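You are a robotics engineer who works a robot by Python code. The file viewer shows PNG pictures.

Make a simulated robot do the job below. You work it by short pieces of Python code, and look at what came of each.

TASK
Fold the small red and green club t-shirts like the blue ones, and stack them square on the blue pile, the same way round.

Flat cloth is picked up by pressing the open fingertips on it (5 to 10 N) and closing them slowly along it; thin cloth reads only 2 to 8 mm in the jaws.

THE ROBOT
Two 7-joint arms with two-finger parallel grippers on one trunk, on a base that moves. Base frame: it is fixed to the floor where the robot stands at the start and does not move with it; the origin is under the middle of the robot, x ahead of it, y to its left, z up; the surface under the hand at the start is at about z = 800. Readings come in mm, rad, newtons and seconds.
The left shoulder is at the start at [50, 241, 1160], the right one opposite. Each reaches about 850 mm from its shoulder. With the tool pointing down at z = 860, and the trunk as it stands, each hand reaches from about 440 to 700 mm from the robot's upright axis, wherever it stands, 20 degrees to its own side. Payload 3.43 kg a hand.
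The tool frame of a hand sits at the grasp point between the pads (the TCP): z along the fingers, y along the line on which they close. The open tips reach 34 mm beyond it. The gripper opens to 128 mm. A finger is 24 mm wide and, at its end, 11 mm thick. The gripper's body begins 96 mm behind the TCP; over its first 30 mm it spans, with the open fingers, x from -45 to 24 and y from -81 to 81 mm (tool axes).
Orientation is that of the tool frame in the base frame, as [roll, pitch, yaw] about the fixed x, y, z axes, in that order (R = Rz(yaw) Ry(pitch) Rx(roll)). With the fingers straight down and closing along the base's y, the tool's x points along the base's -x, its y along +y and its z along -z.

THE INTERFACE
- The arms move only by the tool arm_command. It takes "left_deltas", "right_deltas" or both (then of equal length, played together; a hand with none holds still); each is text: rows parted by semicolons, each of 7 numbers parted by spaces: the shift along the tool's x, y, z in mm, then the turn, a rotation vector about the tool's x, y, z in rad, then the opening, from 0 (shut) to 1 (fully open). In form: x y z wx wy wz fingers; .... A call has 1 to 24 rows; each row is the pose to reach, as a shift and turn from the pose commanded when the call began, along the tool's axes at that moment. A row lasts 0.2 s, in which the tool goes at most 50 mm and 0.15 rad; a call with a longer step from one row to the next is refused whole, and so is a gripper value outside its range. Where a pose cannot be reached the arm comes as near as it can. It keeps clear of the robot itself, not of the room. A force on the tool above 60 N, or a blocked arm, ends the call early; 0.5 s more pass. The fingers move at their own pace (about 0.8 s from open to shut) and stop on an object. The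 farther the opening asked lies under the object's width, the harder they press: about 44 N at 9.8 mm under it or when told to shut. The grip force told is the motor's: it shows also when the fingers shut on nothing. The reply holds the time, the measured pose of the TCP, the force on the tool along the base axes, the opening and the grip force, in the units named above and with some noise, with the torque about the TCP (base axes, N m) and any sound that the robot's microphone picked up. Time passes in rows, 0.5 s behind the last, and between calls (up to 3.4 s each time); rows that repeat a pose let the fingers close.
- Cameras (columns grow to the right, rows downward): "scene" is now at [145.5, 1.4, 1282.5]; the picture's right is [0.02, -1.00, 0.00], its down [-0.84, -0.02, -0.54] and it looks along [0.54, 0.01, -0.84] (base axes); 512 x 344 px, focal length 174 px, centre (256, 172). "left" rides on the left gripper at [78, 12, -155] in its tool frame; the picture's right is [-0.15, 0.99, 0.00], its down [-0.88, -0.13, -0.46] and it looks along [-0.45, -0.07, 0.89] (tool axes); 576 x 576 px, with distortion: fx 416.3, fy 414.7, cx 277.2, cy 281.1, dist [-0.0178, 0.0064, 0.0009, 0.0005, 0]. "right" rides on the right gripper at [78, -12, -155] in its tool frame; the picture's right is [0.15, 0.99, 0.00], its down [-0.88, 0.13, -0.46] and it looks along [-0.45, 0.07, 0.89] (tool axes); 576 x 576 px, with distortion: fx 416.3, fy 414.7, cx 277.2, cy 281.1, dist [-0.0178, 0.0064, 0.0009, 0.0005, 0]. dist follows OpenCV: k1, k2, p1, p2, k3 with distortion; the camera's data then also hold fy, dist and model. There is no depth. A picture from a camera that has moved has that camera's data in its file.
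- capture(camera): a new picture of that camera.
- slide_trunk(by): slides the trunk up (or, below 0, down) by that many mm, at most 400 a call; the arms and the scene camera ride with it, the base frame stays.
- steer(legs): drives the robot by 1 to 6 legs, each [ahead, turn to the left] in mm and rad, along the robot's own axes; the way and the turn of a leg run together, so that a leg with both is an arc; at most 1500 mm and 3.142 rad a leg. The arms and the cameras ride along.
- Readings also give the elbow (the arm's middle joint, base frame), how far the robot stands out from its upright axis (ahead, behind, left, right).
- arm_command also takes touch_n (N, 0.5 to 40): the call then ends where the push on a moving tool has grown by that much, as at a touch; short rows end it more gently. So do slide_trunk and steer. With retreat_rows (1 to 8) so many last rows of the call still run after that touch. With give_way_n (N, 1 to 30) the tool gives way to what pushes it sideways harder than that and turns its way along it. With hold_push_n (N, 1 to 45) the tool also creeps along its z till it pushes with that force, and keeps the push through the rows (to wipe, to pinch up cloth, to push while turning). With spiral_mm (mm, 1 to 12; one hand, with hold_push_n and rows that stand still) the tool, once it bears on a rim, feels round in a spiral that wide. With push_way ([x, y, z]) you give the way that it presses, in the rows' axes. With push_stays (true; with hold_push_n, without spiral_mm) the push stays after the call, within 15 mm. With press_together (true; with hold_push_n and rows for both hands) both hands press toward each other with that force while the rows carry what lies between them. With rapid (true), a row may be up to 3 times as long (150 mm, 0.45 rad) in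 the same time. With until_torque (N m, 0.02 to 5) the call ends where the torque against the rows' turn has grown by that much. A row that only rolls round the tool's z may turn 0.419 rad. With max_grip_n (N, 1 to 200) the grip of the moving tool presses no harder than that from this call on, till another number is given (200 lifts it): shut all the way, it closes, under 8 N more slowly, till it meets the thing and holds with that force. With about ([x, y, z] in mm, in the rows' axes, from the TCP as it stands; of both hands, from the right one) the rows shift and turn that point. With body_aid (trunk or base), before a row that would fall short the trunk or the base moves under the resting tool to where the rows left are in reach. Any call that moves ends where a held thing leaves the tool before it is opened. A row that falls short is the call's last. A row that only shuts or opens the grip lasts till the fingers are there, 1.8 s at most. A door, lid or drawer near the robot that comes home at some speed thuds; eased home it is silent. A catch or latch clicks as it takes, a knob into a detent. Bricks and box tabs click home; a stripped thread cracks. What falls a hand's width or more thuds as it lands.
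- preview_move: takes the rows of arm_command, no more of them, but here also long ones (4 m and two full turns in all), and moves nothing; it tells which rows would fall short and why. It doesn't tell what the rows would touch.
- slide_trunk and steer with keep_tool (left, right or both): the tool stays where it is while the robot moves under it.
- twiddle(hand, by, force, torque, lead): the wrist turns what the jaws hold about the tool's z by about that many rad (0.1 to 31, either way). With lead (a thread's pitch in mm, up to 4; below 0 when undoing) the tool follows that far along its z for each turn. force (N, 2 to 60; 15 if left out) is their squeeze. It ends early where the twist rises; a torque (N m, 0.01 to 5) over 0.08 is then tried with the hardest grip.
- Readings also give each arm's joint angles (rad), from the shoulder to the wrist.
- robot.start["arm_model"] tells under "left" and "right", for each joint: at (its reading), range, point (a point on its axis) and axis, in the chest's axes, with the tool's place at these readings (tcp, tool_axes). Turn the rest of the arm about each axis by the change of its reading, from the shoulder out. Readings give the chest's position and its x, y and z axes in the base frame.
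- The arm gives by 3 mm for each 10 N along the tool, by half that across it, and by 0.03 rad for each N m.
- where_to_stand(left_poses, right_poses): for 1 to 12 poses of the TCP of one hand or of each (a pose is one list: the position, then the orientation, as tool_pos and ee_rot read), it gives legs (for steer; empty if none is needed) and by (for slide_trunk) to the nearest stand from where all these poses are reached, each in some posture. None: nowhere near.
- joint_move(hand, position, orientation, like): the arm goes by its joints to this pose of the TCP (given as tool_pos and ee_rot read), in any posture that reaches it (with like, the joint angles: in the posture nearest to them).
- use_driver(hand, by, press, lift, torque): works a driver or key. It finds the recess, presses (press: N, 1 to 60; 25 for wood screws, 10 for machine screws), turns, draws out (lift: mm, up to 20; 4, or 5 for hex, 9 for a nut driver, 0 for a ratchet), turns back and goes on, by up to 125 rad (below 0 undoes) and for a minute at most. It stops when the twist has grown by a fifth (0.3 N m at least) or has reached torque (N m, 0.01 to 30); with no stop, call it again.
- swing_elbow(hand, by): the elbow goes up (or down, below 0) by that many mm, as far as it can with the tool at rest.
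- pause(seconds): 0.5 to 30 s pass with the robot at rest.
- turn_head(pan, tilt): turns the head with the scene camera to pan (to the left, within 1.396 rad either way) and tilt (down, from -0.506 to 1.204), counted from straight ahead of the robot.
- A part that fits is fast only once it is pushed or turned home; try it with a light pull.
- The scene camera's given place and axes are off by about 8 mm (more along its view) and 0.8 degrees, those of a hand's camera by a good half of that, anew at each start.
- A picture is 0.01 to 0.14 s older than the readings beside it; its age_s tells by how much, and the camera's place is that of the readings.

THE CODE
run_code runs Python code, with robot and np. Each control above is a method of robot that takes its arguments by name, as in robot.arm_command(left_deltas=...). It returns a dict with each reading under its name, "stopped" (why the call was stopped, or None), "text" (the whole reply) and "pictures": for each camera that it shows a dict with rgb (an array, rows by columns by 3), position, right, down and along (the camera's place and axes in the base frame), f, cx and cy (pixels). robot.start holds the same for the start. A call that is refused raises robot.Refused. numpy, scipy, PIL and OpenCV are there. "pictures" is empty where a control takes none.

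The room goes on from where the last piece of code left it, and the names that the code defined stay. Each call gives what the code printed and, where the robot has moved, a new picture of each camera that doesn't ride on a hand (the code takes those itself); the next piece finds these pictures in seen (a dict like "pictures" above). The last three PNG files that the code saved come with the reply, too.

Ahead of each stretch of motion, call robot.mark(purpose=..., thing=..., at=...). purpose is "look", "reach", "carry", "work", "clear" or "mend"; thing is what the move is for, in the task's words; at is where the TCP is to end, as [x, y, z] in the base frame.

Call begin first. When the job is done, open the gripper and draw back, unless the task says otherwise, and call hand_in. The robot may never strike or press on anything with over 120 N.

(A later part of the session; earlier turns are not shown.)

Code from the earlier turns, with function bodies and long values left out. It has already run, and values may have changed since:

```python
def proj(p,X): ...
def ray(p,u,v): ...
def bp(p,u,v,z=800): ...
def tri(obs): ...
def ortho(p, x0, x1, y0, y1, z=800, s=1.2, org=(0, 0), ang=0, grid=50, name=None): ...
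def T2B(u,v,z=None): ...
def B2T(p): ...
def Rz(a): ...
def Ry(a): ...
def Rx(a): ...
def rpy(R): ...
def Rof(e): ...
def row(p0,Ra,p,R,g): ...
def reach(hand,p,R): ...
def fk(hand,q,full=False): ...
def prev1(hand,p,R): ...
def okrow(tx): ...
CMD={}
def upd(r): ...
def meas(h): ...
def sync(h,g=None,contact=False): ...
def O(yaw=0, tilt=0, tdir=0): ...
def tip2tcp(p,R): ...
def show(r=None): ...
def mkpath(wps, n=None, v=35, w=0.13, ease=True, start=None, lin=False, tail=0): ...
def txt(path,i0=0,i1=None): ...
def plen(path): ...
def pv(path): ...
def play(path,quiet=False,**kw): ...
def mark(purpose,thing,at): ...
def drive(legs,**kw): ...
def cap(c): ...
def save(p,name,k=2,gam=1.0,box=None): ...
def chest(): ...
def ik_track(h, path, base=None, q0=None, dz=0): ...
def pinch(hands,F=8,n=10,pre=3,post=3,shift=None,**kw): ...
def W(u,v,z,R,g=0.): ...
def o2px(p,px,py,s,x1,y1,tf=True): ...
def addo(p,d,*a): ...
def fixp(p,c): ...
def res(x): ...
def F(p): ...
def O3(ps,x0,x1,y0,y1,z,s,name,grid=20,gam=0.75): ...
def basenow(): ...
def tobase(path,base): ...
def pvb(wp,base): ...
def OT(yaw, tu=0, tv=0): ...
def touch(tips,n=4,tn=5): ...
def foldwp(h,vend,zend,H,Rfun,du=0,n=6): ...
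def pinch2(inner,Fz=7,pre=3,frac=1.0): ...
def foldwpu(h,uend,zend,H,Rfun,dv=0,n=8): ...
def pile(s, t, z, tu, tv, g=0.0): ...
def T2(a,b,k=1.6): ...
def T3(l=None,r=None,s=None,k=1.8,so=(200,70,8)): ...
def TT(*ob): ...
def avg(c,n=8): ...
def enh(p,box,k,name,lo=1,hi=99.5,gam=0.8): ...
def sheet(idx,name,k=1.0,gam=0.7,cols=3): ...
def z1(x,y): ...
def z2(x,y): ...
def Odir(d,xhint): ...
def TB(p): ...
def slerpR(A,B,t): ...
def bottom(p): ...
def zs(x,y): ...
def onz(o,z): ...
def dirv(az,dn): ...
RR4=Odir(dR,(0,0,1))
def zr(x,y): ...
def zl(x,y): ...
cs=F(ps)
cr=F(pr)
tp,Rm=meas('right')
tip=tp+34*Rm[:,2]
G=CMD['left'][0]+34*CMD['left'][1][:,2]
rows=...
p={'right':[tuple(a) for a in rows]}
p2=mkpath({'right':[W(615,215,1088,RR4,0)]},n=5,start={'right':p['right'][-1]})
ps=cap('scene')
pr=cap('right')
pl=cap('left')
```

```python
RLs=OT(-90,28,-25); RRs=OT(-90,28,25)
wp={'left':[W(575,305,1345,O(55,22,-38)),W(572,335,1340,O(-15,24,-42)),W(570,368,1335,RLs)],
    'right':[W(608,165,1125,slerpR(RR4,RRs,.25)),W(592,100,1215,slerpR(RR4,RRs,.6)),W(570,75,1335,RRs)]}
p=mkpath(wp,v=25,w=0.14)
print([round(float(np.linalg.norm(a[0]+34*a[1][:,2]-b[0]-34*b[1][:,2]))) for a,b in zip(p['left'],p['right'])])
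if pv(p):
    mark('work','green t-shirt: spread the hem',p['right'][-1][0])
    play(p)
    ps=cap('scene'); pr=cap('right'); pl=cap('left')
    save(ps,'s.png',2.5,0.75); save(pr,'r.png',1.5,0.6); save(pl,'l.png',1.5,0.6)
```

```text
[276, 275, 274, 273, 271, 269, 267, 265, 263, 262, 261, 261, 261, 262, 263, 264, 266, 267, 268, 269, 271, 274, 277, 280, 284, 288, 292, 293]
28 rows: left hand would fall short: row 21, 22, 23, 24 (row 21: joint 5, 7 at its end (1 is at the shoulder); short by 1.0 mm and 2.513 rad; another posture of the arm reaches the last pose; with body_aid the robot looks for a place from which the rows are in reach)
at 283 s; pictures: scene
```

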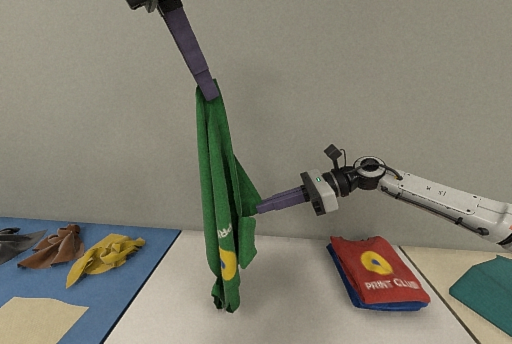

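```python
pA={h:p[h][:14] for h in p}; pB={h:p[h][14:] for h in p}
if pv(pA):
    mark('work','green t-shirt: spread the hem',p['right'][-1][0])
    r=play(pA,quiet=True)
    if not r['stopped'] and pv(pB): play(pB)
    ps=cap('scene'); pr=cap('right'); pl=cap('left')
    save(ps,'s.png',2.5,0.75); save(pr,'r.png',1.5,0.6); save(pl,'l.png',1.5,0.6)
```

```text
14 rows: every row is in reach
14 rows: every row is in reach
left tcp [ 554.2  380.2 1361.9] tip [ 570.1  367.4 1334.7] F [-2.3, 2.6, 0.7] gap 2.8 grip 21.2 q [ 2.34  0.64 -1.44  1.23  2.05 -1.66 -0.76] elb [ 268.  598. 1344.]
right tcp [ 554.2   62.2 1362.3] tip [ 570.3   74.8 1335.1] F [0.9, 0.5, -2.1] gap 2.4 grip 44.3 q [ 2.47  0.68 -1.51  1.44 -1.12  1.63 -0.41] elb [ 336. -231. 1359.]
t 290.5 base(T) [ 84.6 164.4] 7.0 chest z 1160.2
>> left joints allow a turn about the tool's z of: [2.269, -4.189]
>> right joints allow a turn about the tool's z of: [3.665, -2.618]
at 292 s; pictures: scene, s.png, r.png, l.png
```

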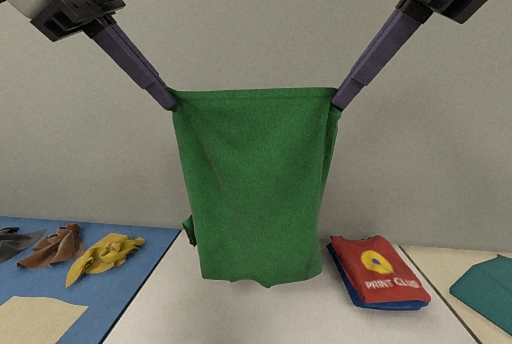

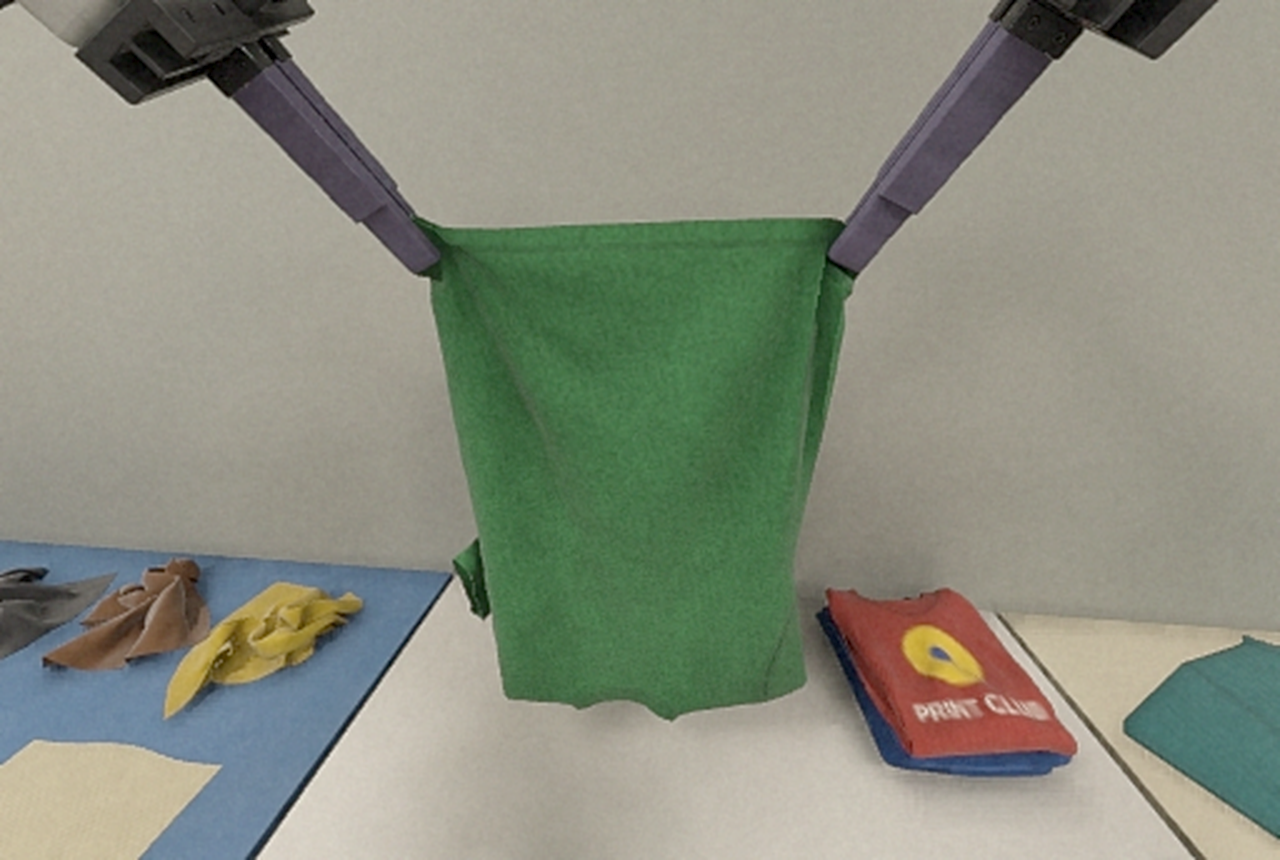

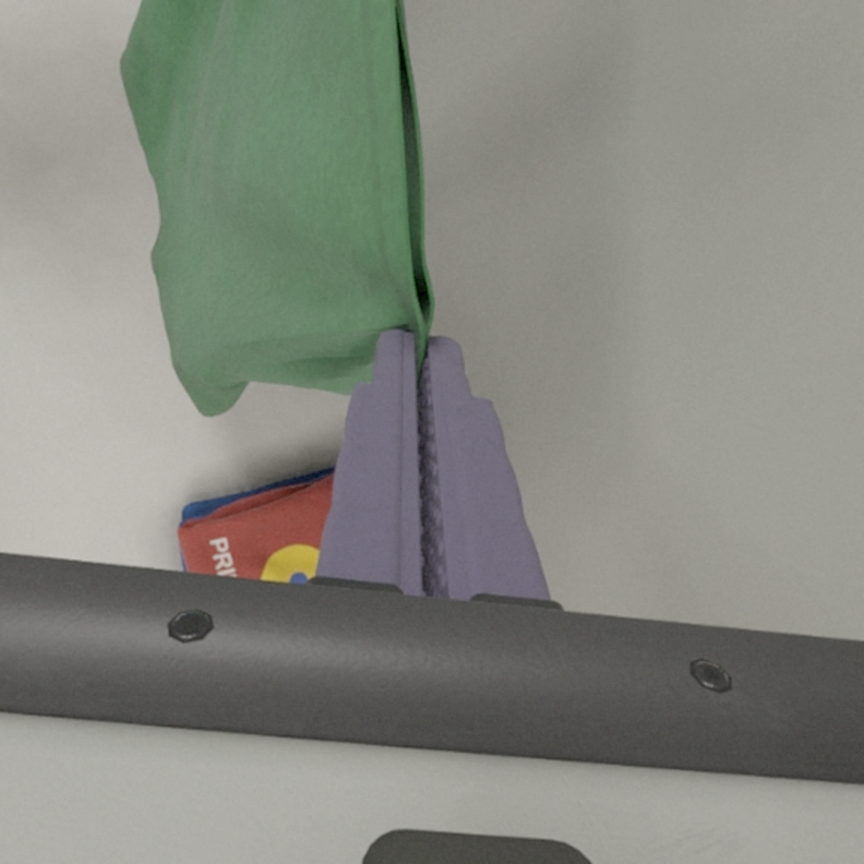

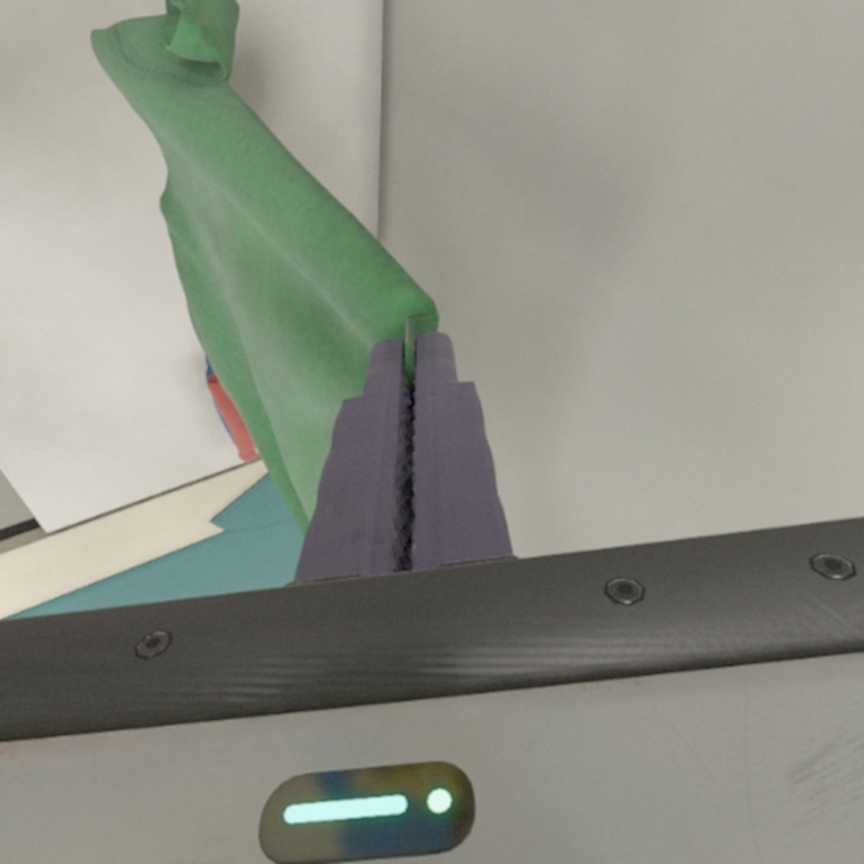

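```python
ps=avg('scene',6); pr=avg('right',3); pl=avg('left',3)
cs=F(ps); cr=F(pr); cl=F(pl)
enh(ps,(150,70,360,300),5,'s.png',gam=1.2); enh(pr,(60,0,320,300),4,'r.png',gam=1.2); enh(pl,(40,0,310,300),4,'l.png',gam=1.2)
```

```text
at 294 s; pictures: s.png, r.png, l.png
```

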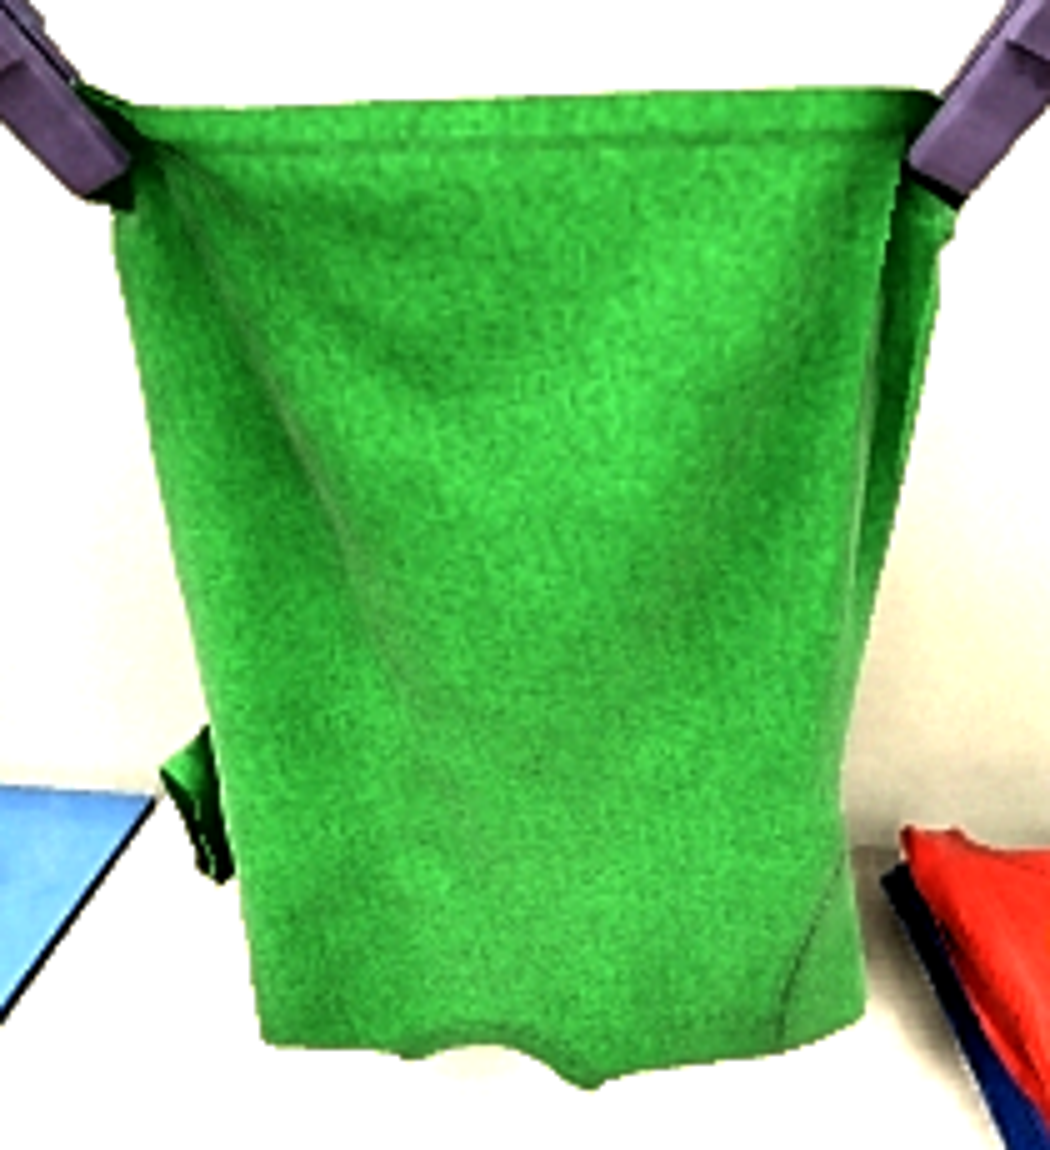

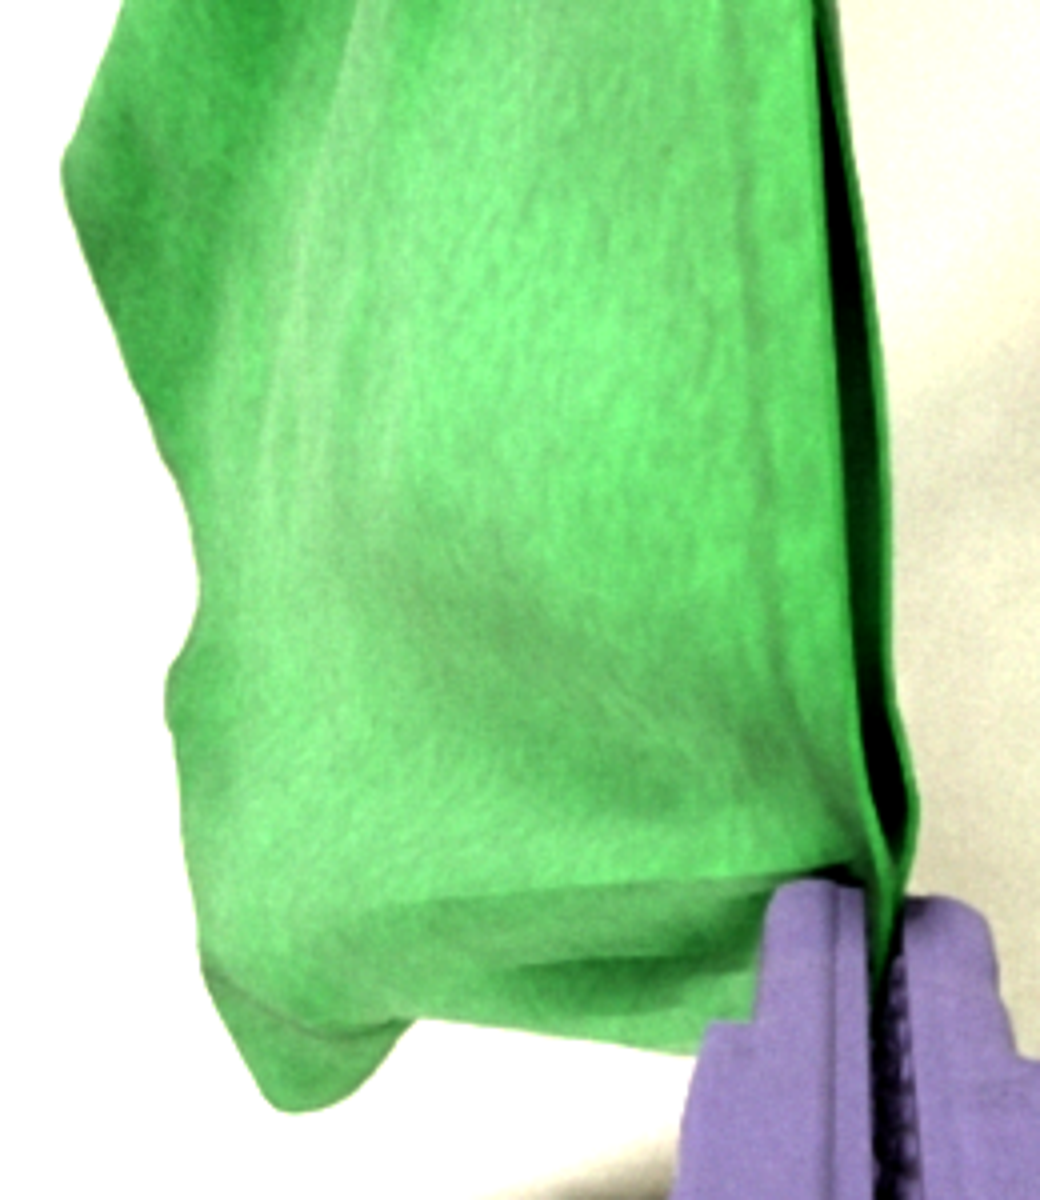

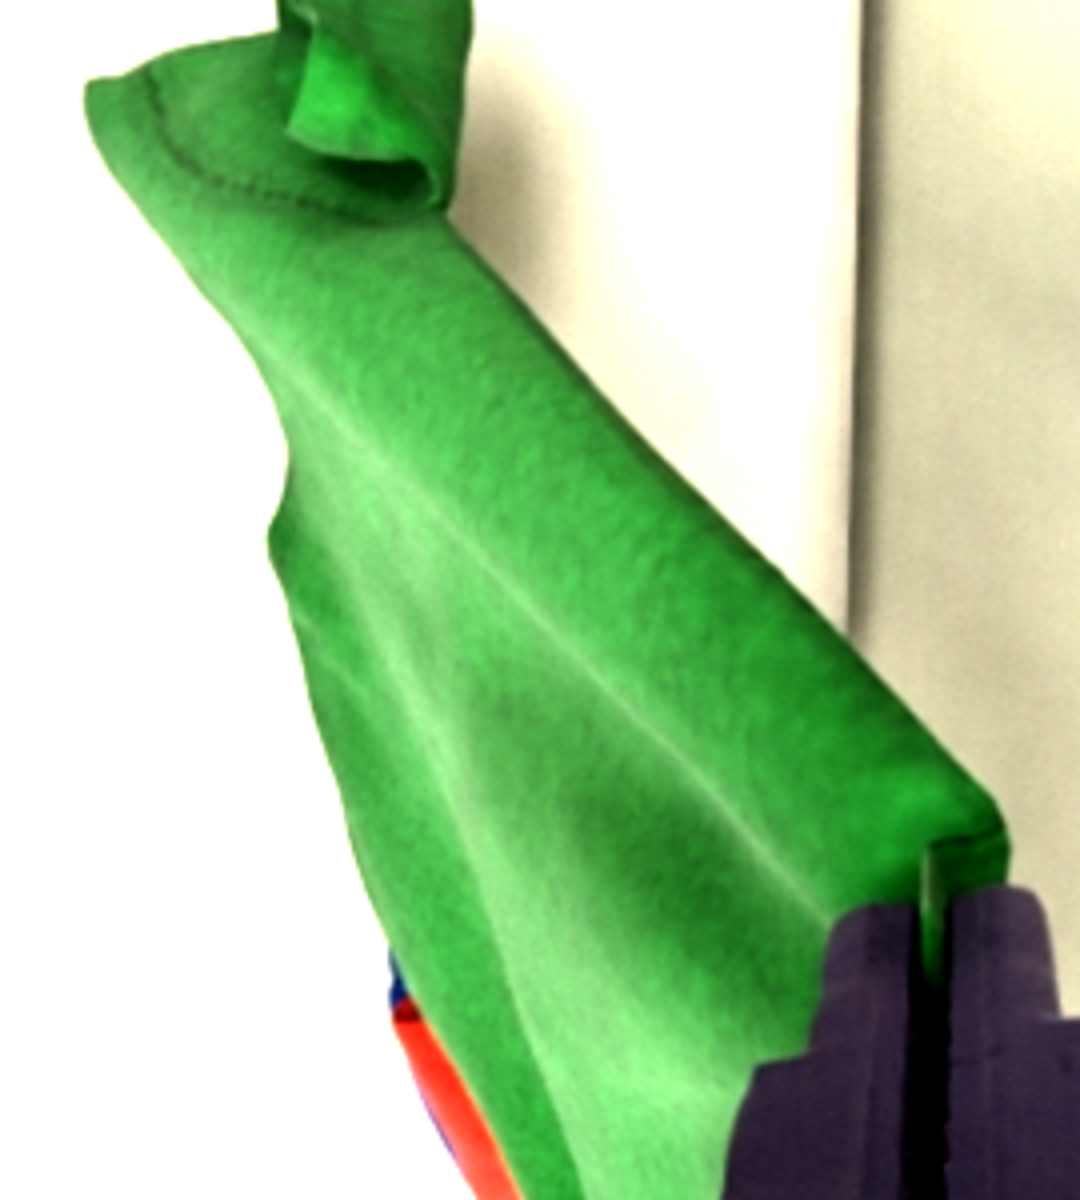

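```python
def zs(x,y): return (cs,150+x/5-.5,70+y/5-.5)
def zr(x,y): return (cr,60+x/4-.5,y/4-.5)
def zl(x,y): return (cl,40+x/4-.5,y/4-.5)
for nm,obs in [('Rneck',[zs(592,1088),zr(167,690),zl(268,540)]),('Lsh',[zs(268,1045),zr(62,165),zl(85,90)]),('Rsh fold',[zs(865,1015),zr(290,1112)]),('Rsh pt',[zs(783,1050),zr(205,970)]),('Lcuff low',[zs(162,770),zl(288,130)]),('Larmpit',[zs(212,725),zl(440,210)]),('Lcuff2',[zs(222,882),zl(290,5)]),('hemR',[zs(905,88),zr(870,820)]),('neckmid',[zs(480,1045),zr(198,580),zl(288,450)])]:
    X,e=tri(obs); print(nm,B2T(X).round(0),e)
def onu(o,u):
    c,a,b=o; O_=B2T(np.array(c['position'])); d=B2T(ray(c,a,b)); return (O_+d*(u-O_[0])/d[0]).round(0)
for px,u in [((82,85),566),((125,105),575),((500,97),580),((940,95),570),((905,88),575),((112,210),575),((957,212),580),((412,1058),560),((500,148),580)]: print(px,onu(zs(*px),u))
```

```text
Rneck [555. 187. 869.] [array([-2.4, -0.3]), array([0.7, 3.7]), array([-0.1,  1.3])]
Lsh [535. 349. 912.] [array([-0.1, -0.3]), array([0.4, 0.8]), array([-1.1, -0.4])]
Rsh fold [573.  40. 921.] [array([-0.3, -0.1]), array([-0.2,  0.6])]
Rsh pt [550.  88. 922.] [array([-1.2, -0.6]), array([-0.7,  2.1])]
Lcuff low [ 556.  387. 1070.] [array([ 0.9, -0.7]), array([-2.8, -2. ])]
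Larmpit [ 582.  372. 1079.] [array([ 1.1, -0.9]), array([-3.4, -2.7])]
Lcuff2 [580. 383. 975.] [array([ 0.7, -0.6]), array([-2.1, -1.6])]
hemR [ 560.   92. 1358.] [array([-0.5, -0.1]), array([-0.4,  1.7])]
neckmid [566. 233. 886.] [array([ 3.6, -1. ]), array([-1.2, -4.5]), array([-2.6, -3. ])]
(82, 85) [ 566.  370. 1362.]
(125, 105) [ 575.  360. 1356.]
(500, 97) [ 580.  223. 1357.]
(940, 95) [ 570.   77. 1356.]
(905, 88) [ 575.   87. 1358.]
(112, 210) [ 575.  373. 1320.]
(957, 212) [ 580.   61. 1319.]
(412, 1058) [560. 281. 873.]
(500, 148) [ 580.  224. 1341.]
at 294 s; pictures: none, as the robot has not moved
```

```python
VC=230; HS=151
def hem(u,z,tu,tv=0,hs=None,vc=None,g=0.):
    hs=hs or HS; vc=vc or VC
    return W(u,vc+hs,z,OT(-90,tu,-tv),g),W(u,vc-hs,z,OT(-90,tu,tv),g)
def hemwp(L): return {'left':[a[0] for a in L],'right':[a[1] for a in L]}
b0=basenow(); print(b0)
for back in (150,190):
    B=(b0[0]-back*np.cos(np.radians(7)),b0[1]-back*np.sin(np.radians(7)),7)
    st={h:(Rz(0)@CMD[h][0]+np.array([B[0]-b0[0],B[1]-b0[1],0]),CMD[h][1],0.) for h in CMD}
    for tu,tv in [(10,5),(18,0),(5,0)]:
        L=[hem(285,1290,tu,tv),hem(357,1242,tu,0),hem(420,1200,8,0),hem(490,1150,8,0),hem(551,1100,12,0)]
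        pp=mkpath(hemwp(L),n=22,start=st); print(back,tu,tv,end=' '); pvb(pp,B)
L=[hem(551,1100,12,0),hem(650,1000,15),hem(726,900,22),hem(757,840,25),hem(767,810,25),hem(785,830,28)]
for B in [(72,163,7),(55,161,7)]:
    st={h:(Rz(0)@CMD[h][0]+np.array([B[0]-b0[0],B[1]-b0[1],0]),CMD[h][1],0.) for h in CMD}
    pvb(mkpath(hemwp(L),n=22,start=st),B)
```

```text
(np.float64(84.57306978041296), np.float64(164.397311011821), np.float64(6.951548663299299))
150 10 5 (np.float64(-64.30885296578532), np.float64(146.11690950104887), 7) every row is in reach
150 18 0 (np.float64(-64.30885296578532), np.float64(146.11690950104887), 7) every row is in reach
150 5 0 (np.float64(-64.30885296578532), np.float64(146.11690950104887), 7) every row is in reach
190 10 5 (np.float64(-104.01069903143821), np.float64(141.24213576484297), 7) left hand would fall short: row 21, 22 (row 21: the arm is stretched; short by 4.0 mm and 0.0 rad; the last pose is in reach with the trunk moved by 50.0 mm; with body_aid the robot looks for a place from which the rows are in reach)
190 18 0 (np.float64(-104.01069903143821), np.float64(141.24213576484297), 7) left hand would fall short: row 21, 22 (row 21: the arm is stretched; short by 4.0 mm and 0.0 rad; the last pose is in reach with the trunk moved by 50.0 mm; with body_aid the robot looks for a place from which the rows are in reach)
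190 5 0 (np.float64(-104.01069903143821), np.float64(141.24213576484297), 7) left hand would fall short: row 22 (row 22: the arm is stretched; short by 9.0 mm and 0.0 rad; the last pose is in reach with the trunk moved by 50.0 mm; with body_aid the robot looks for a place from which the rows are in reach)
(72, 163, 7) every row is in reach
(55, 161, 7) every row is in reach
at 294 s; pictures: scene
```

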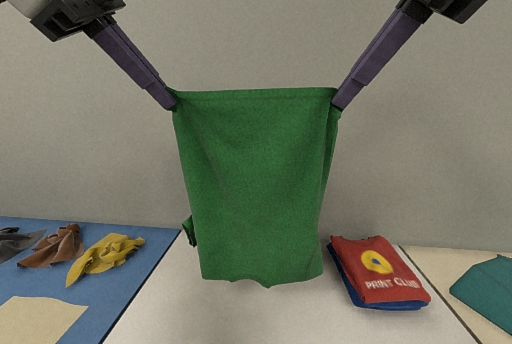

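```python
mark('carry','green t-shirt: to the table edge to lay it face down',hem(287,1292,8)[1][0])
drive([[-145,0]])
p=mkpath(hemwp([hem(287,1292,8)]),n=12)
if pv(p):
    play(p)
    r=robot.turn_head(pan=0,tilt=0.997); upd(r)
    ps=cap('scene'); pr=cap('right'); pl=cap('left')
    save(ps,'s.png',2.5,0.75); save(pr,'r.png',1.5,0.6); save(pl,'l.png',1.5,0.6)
```

```text
left tcp [ 410.   362.2 1362.1] tip [ 425.9  349.4 1334.9] F [0.2, 3.0, 0.8] gap 2.8 grip 20.3 q [ 2.34  0.64 -1.44  1.23  2.05 -1.66 -0.75] elb [ 125.  580. 1344.]
right tcp [ 409.4   45.  1362.1] tip [ 425.3   57.6 1334.8] F [-0.2, 1.0, -0.7] gap 2.4 grip 44.3 q [ 2.47  0.68 -1.51  1.44 -1.12  1.63 -0.41] elb [ 192. -248. 1359.]
t 295.7 base(T) [-61.3 144.3] 6.5 chest z 1160.2
12 rows: every row is in reach
left tcp [ 282.6  381.  1325.6] tip [ 287.2  380.9 1291.9] F [-1.7, 1.0, -0.7] gap 2.8 grip 20.5 q [ 2.63  0.58 -1.75  1.39  2.31 -2.01 -0.77] elb [  75.  560. 1394.]
right tcp [ 282.    78.6 1325.8] tip [ 286.6   78.7 1292.1] F [2.0, 0.8, -1.1] gap 2.4 grip 43.6 q [ 2.59  0.4  -1.6   1.4  -0.78  2.   -0.3 ] elb [ 179. -173. 1410.]
t 299.4 base(T) [-61.8 144.2] 6.5 chest z 1160.8
>> left joints allow a turn about the tool's z of: [2.094, -4.014]
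>> right joints allow a turn about the tool's z of: [3.491, -2.618]
at 303 s; pictures: scene, s.png, r.png, l.png
```

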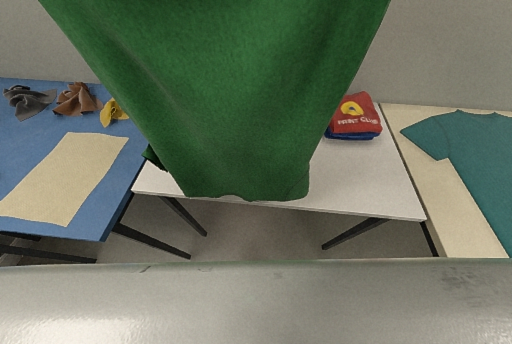

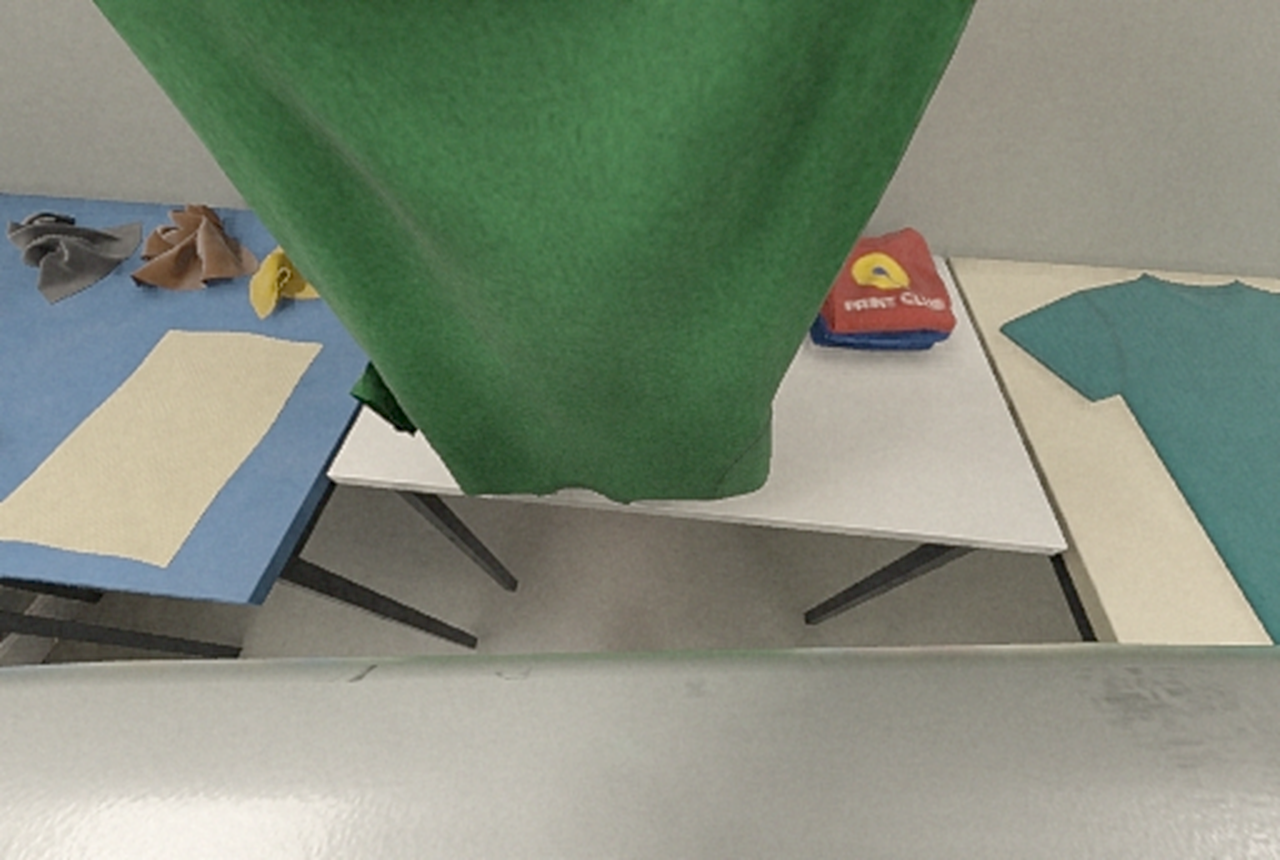

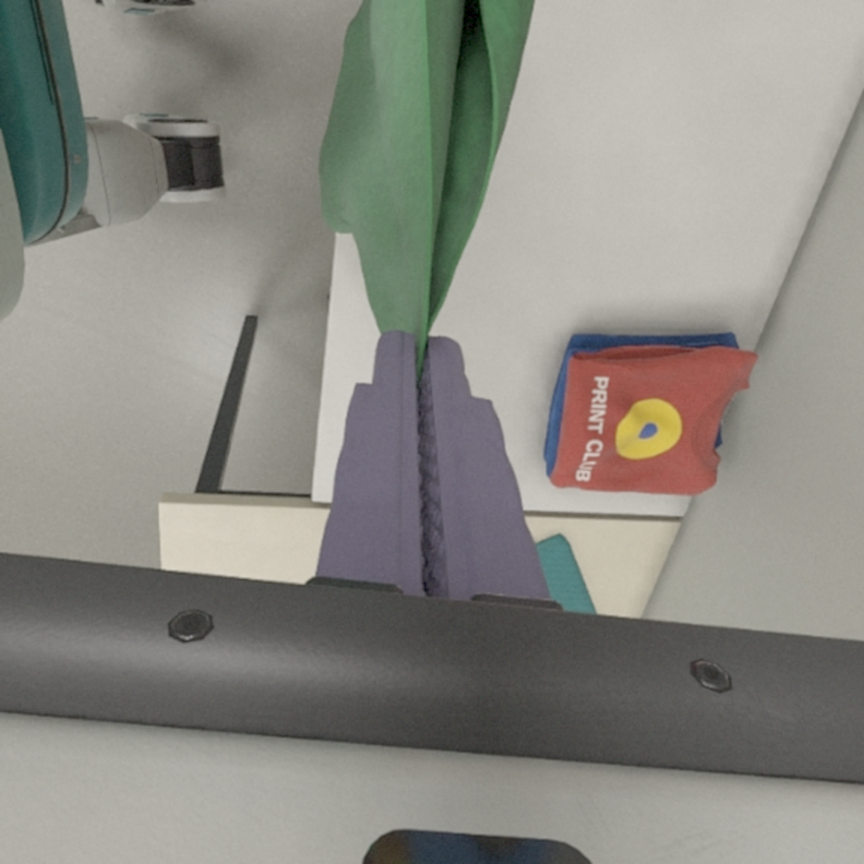

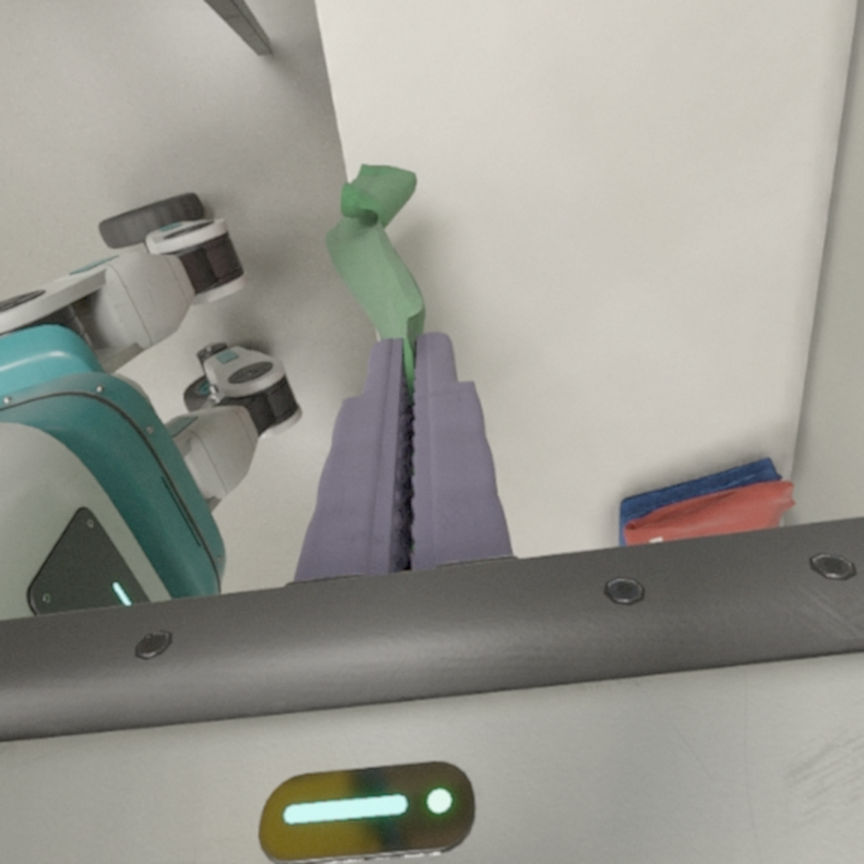

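```python
HS=156
L=[hem(312,1266,8),hem(362,1238,8),hem(422,1198,8),hem(490,1148,8),hem(551,1098,12),hem(585,1066,14)]
p=mkpath(hemwp(L),n=22)
if pv(p):
    mark('carry','green t-shirt: lay it face down',hem(767,810,25)[1][0])
    play(p)
    ps=cap('scene'); pr=cap('right'); pl=cap('left')
    save(ps,'s.png',4,0.7,box=(110,60,400,260)); save(pr,'r.png',1.7,0.6); save(pl,'l.png',1.7,0.6)
```

```text
22 rows: every row is in reach
left tcp [ 577.4  385.5 1098.4] tip [ 585.5  385.5 1065.4] F [-0.7, 1.6, 2.2] gap 2.8 grip 20.7 q [ 1.98  0.21 -1.91  0.7   1.93 -1.49 -1.23] elb [ 237.  469. 1275.]
right tcp [ 577.2   73.4 1098.6] tip [ 585.3   73.5 1065.6] F [-1.5, 0.3, -0.6] gap 2.4 grip 43.7 q [ 2.04  0.28 -1.91  0.98 -1.25  1.48 -0.8 ] elb [ 294. -122. 1291.]
t 310.3 base(T) [-61.8 144.2] 6.5 chest z 1159.7
>> left joints allow a turn about the tool's z of: [1.745, -4.363]
>> right joints allow a turn about the tool's z of: [4.014, -2.094]
at 311 s; pictures: scene, s.png, r.png, l.png
```

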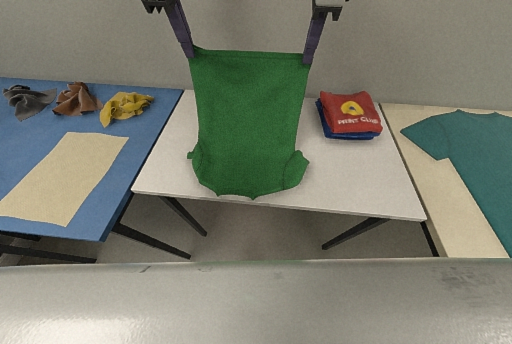

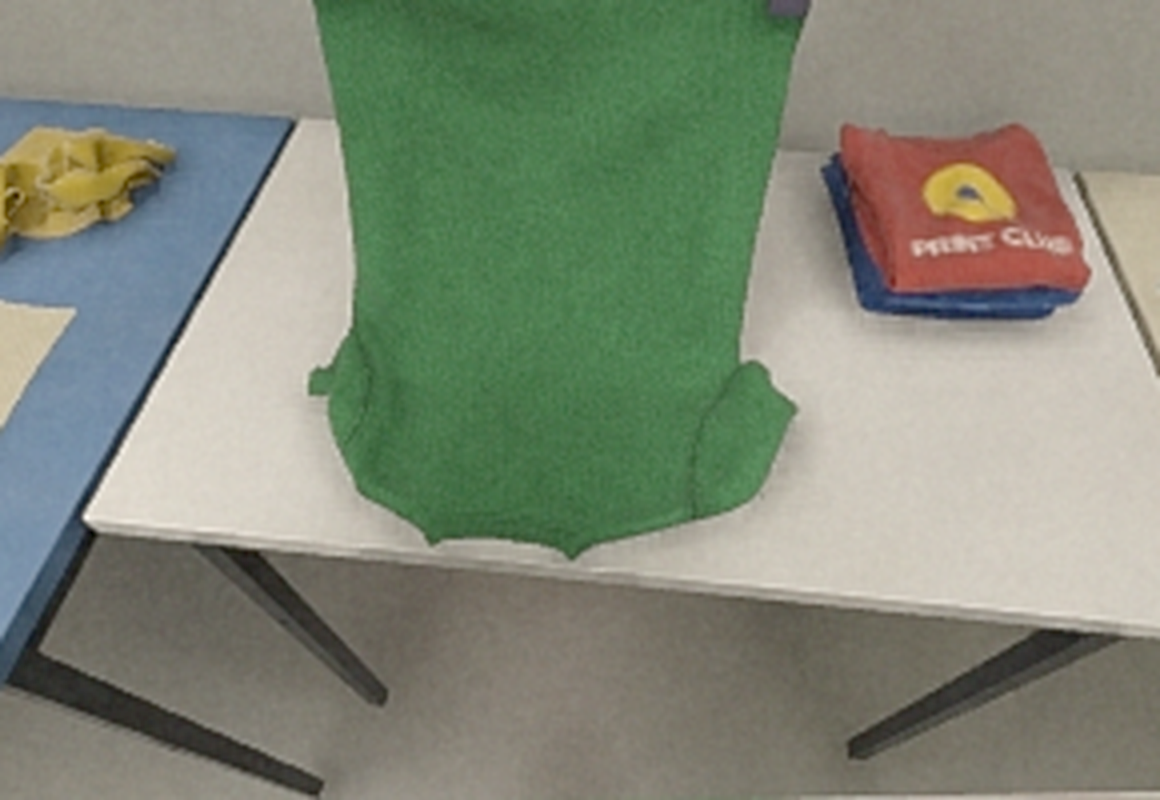

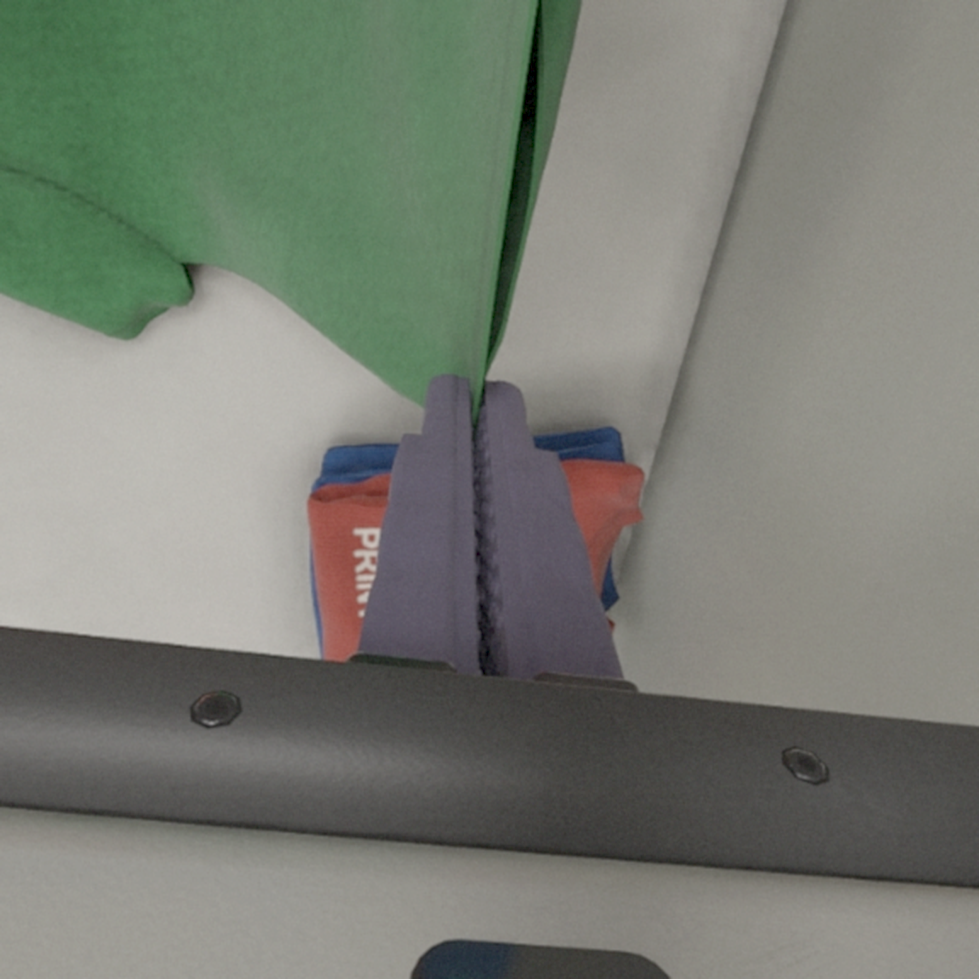

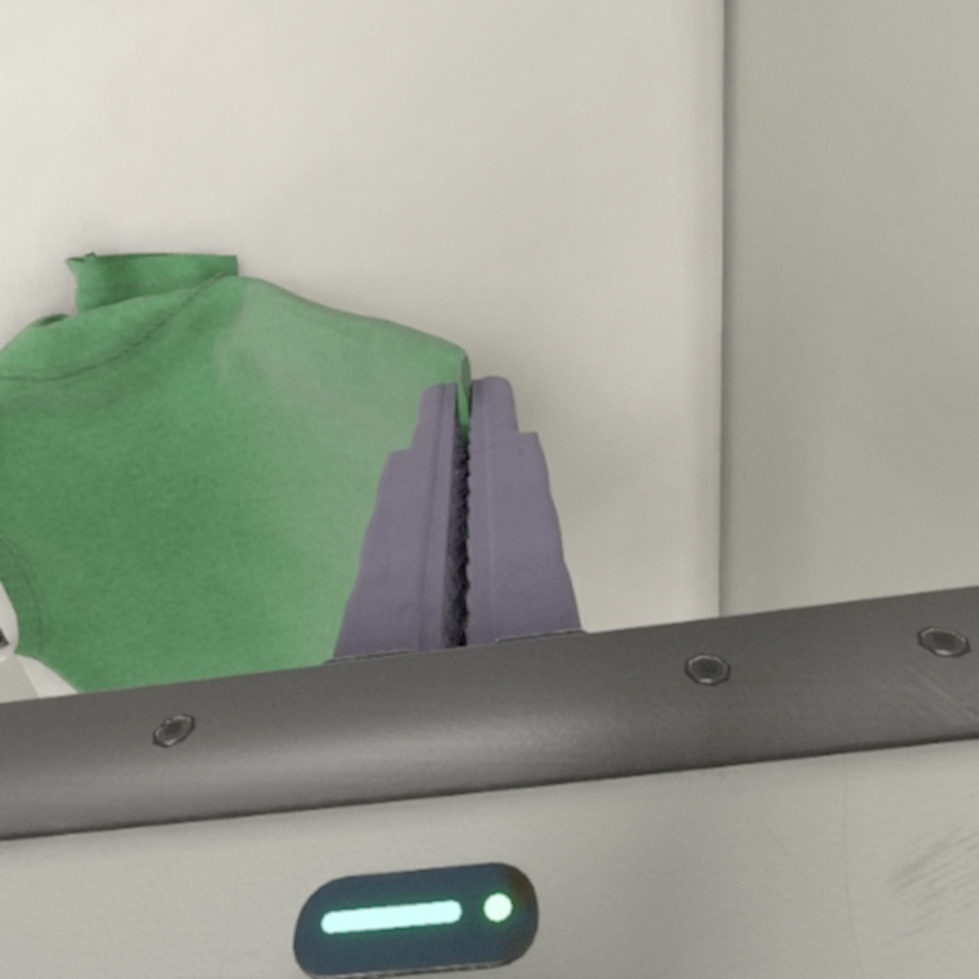

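```python
C0={h:list(CMD[h]) for h in CMD}
r=drive([[135,0]],keep_tool='both')
ps=cap('scene')
O3([ps],250,620,-60,520,803,1.9,'c.png',grid=50)
print({h:(CMD[h][0]-C0[h][0]).round(1) for h in CMD})
```

```text
left tcp [ 575.9  387.5 1099.1] tip [ 584.1  387.5 1066.1] F [-2.5, 1.7, 1.8] gap 2.8 grip 21.3 q [ 2.2   0.58 -1.94  1.57  1.92 -1.41 -0.77] elb [ 293.  586. 1315.]
right tcp [ 576.5   75.7 1098.9] tip [ 584.6   75.9 1065.9] F [0.1, 0.3, -1.9] gap 2.4 grip 43.9 q [ 2.22  0.56 -1.88  1.7  -1.25  1.47 -0.39] elb [ 386. -195. 1320.]
t 314.2 base(T) [ 72.3 161.7] 6.7 chest z 1160.9
{'left': array([-0.8,  1.5,  0.1]), 'right': array([-0.3,  1.7, -0.1])}
at 315 s; pictures: scene, c.png
```

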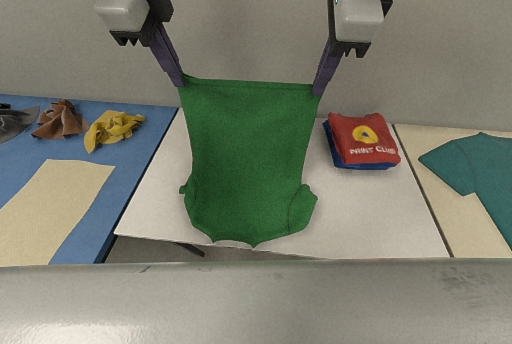

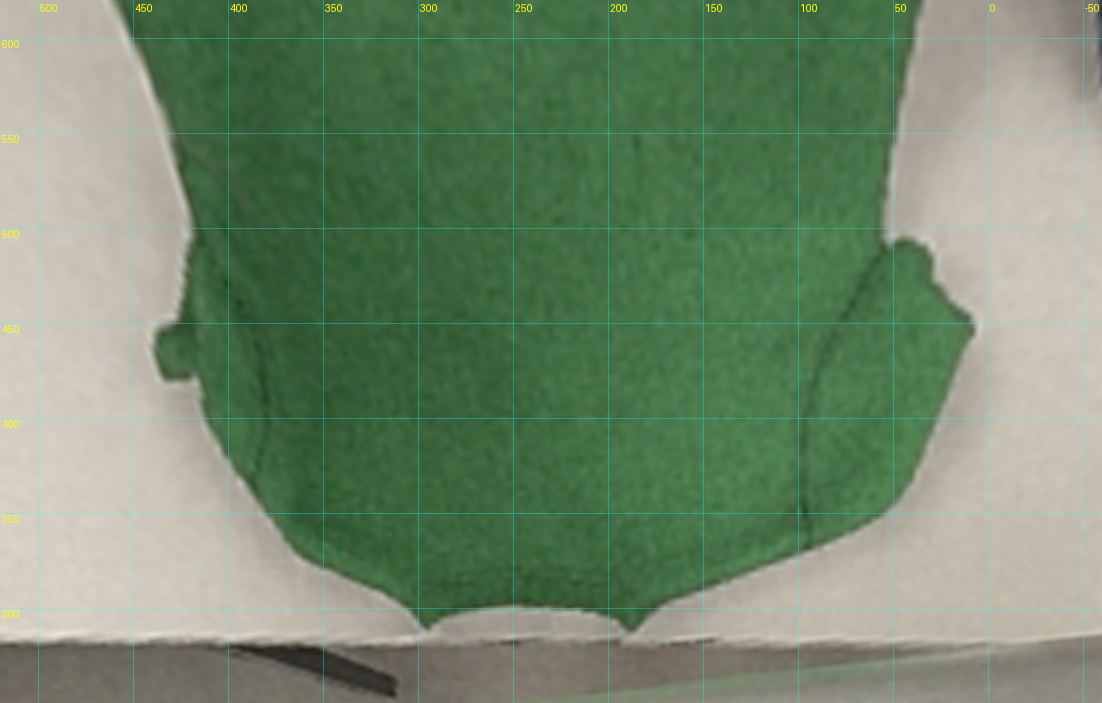

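```python
VC=240
L=[hem(650,1000,17,vc=235),hem(724,900,22),hem(757,842,25),hem(769,812,25)]
p=mkpath(hemwp(L),n=15)
rel=[hem(769,813,25,g=14/128),hem(770,816,25,g=26/128),hem(772,818,25,g=30/128),hem(781,819,26,g=30/128),hem(790,822,27,g=30/128),hem(793,835,27,g=30/128),hem(788,865,27,g=30/128),hem(772,900,27,g=30/128),hem(760,920,27,g=30/128)]
for h,i in (('left',0),('right',1)): p[h]+=[tuple(a[i]) for a in rel]
if pv(p):
    mark('carry','green t-shirt: lay it face down',hem(769,812,25)[1][0])
    play(p)
    ps=cap('scene'); pr=cap('right'); pl=cap('left')
    O3([ps],250,850,-60,540,803,1.8,'c.png',grid=50); save(pr,'r.png',1.5,0.6); save(pl,'l.png',1.5,0.6)
```

```text
24 rows: every row is in reach
left tcp [743.5 395.9 950.7] tip [759.  395.9 920.5] F [-2.8, 3.4, 2.4] gap 29.8 grip 0.1 q [ 1.8   0.34 -2.03  1.08  1.66 -0.95 -0.92] elb [ 372.  528. 1220.]
right tcp [744.2  83.  950.7] tip [759.6  83.1 920.4] F [1.0, 0.4, -1.8] gap 29.6 grip 0.0 q [ 1.85  0.38 -2.04  1.29 -1.64  1.04 -0.49] elb [ 444. -137. 1232.]
t 320.1 base(T) [ 72.3 161.7] 6.7 chest z 1161.1
>> left joints allow a turn about the tool's z of: [1.92, -4.014]
>> right joints allow a turn about the tool's z of: [3.491, -2.443]
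at 320 s; pictures: scene, c.png, r.png, l.png
```

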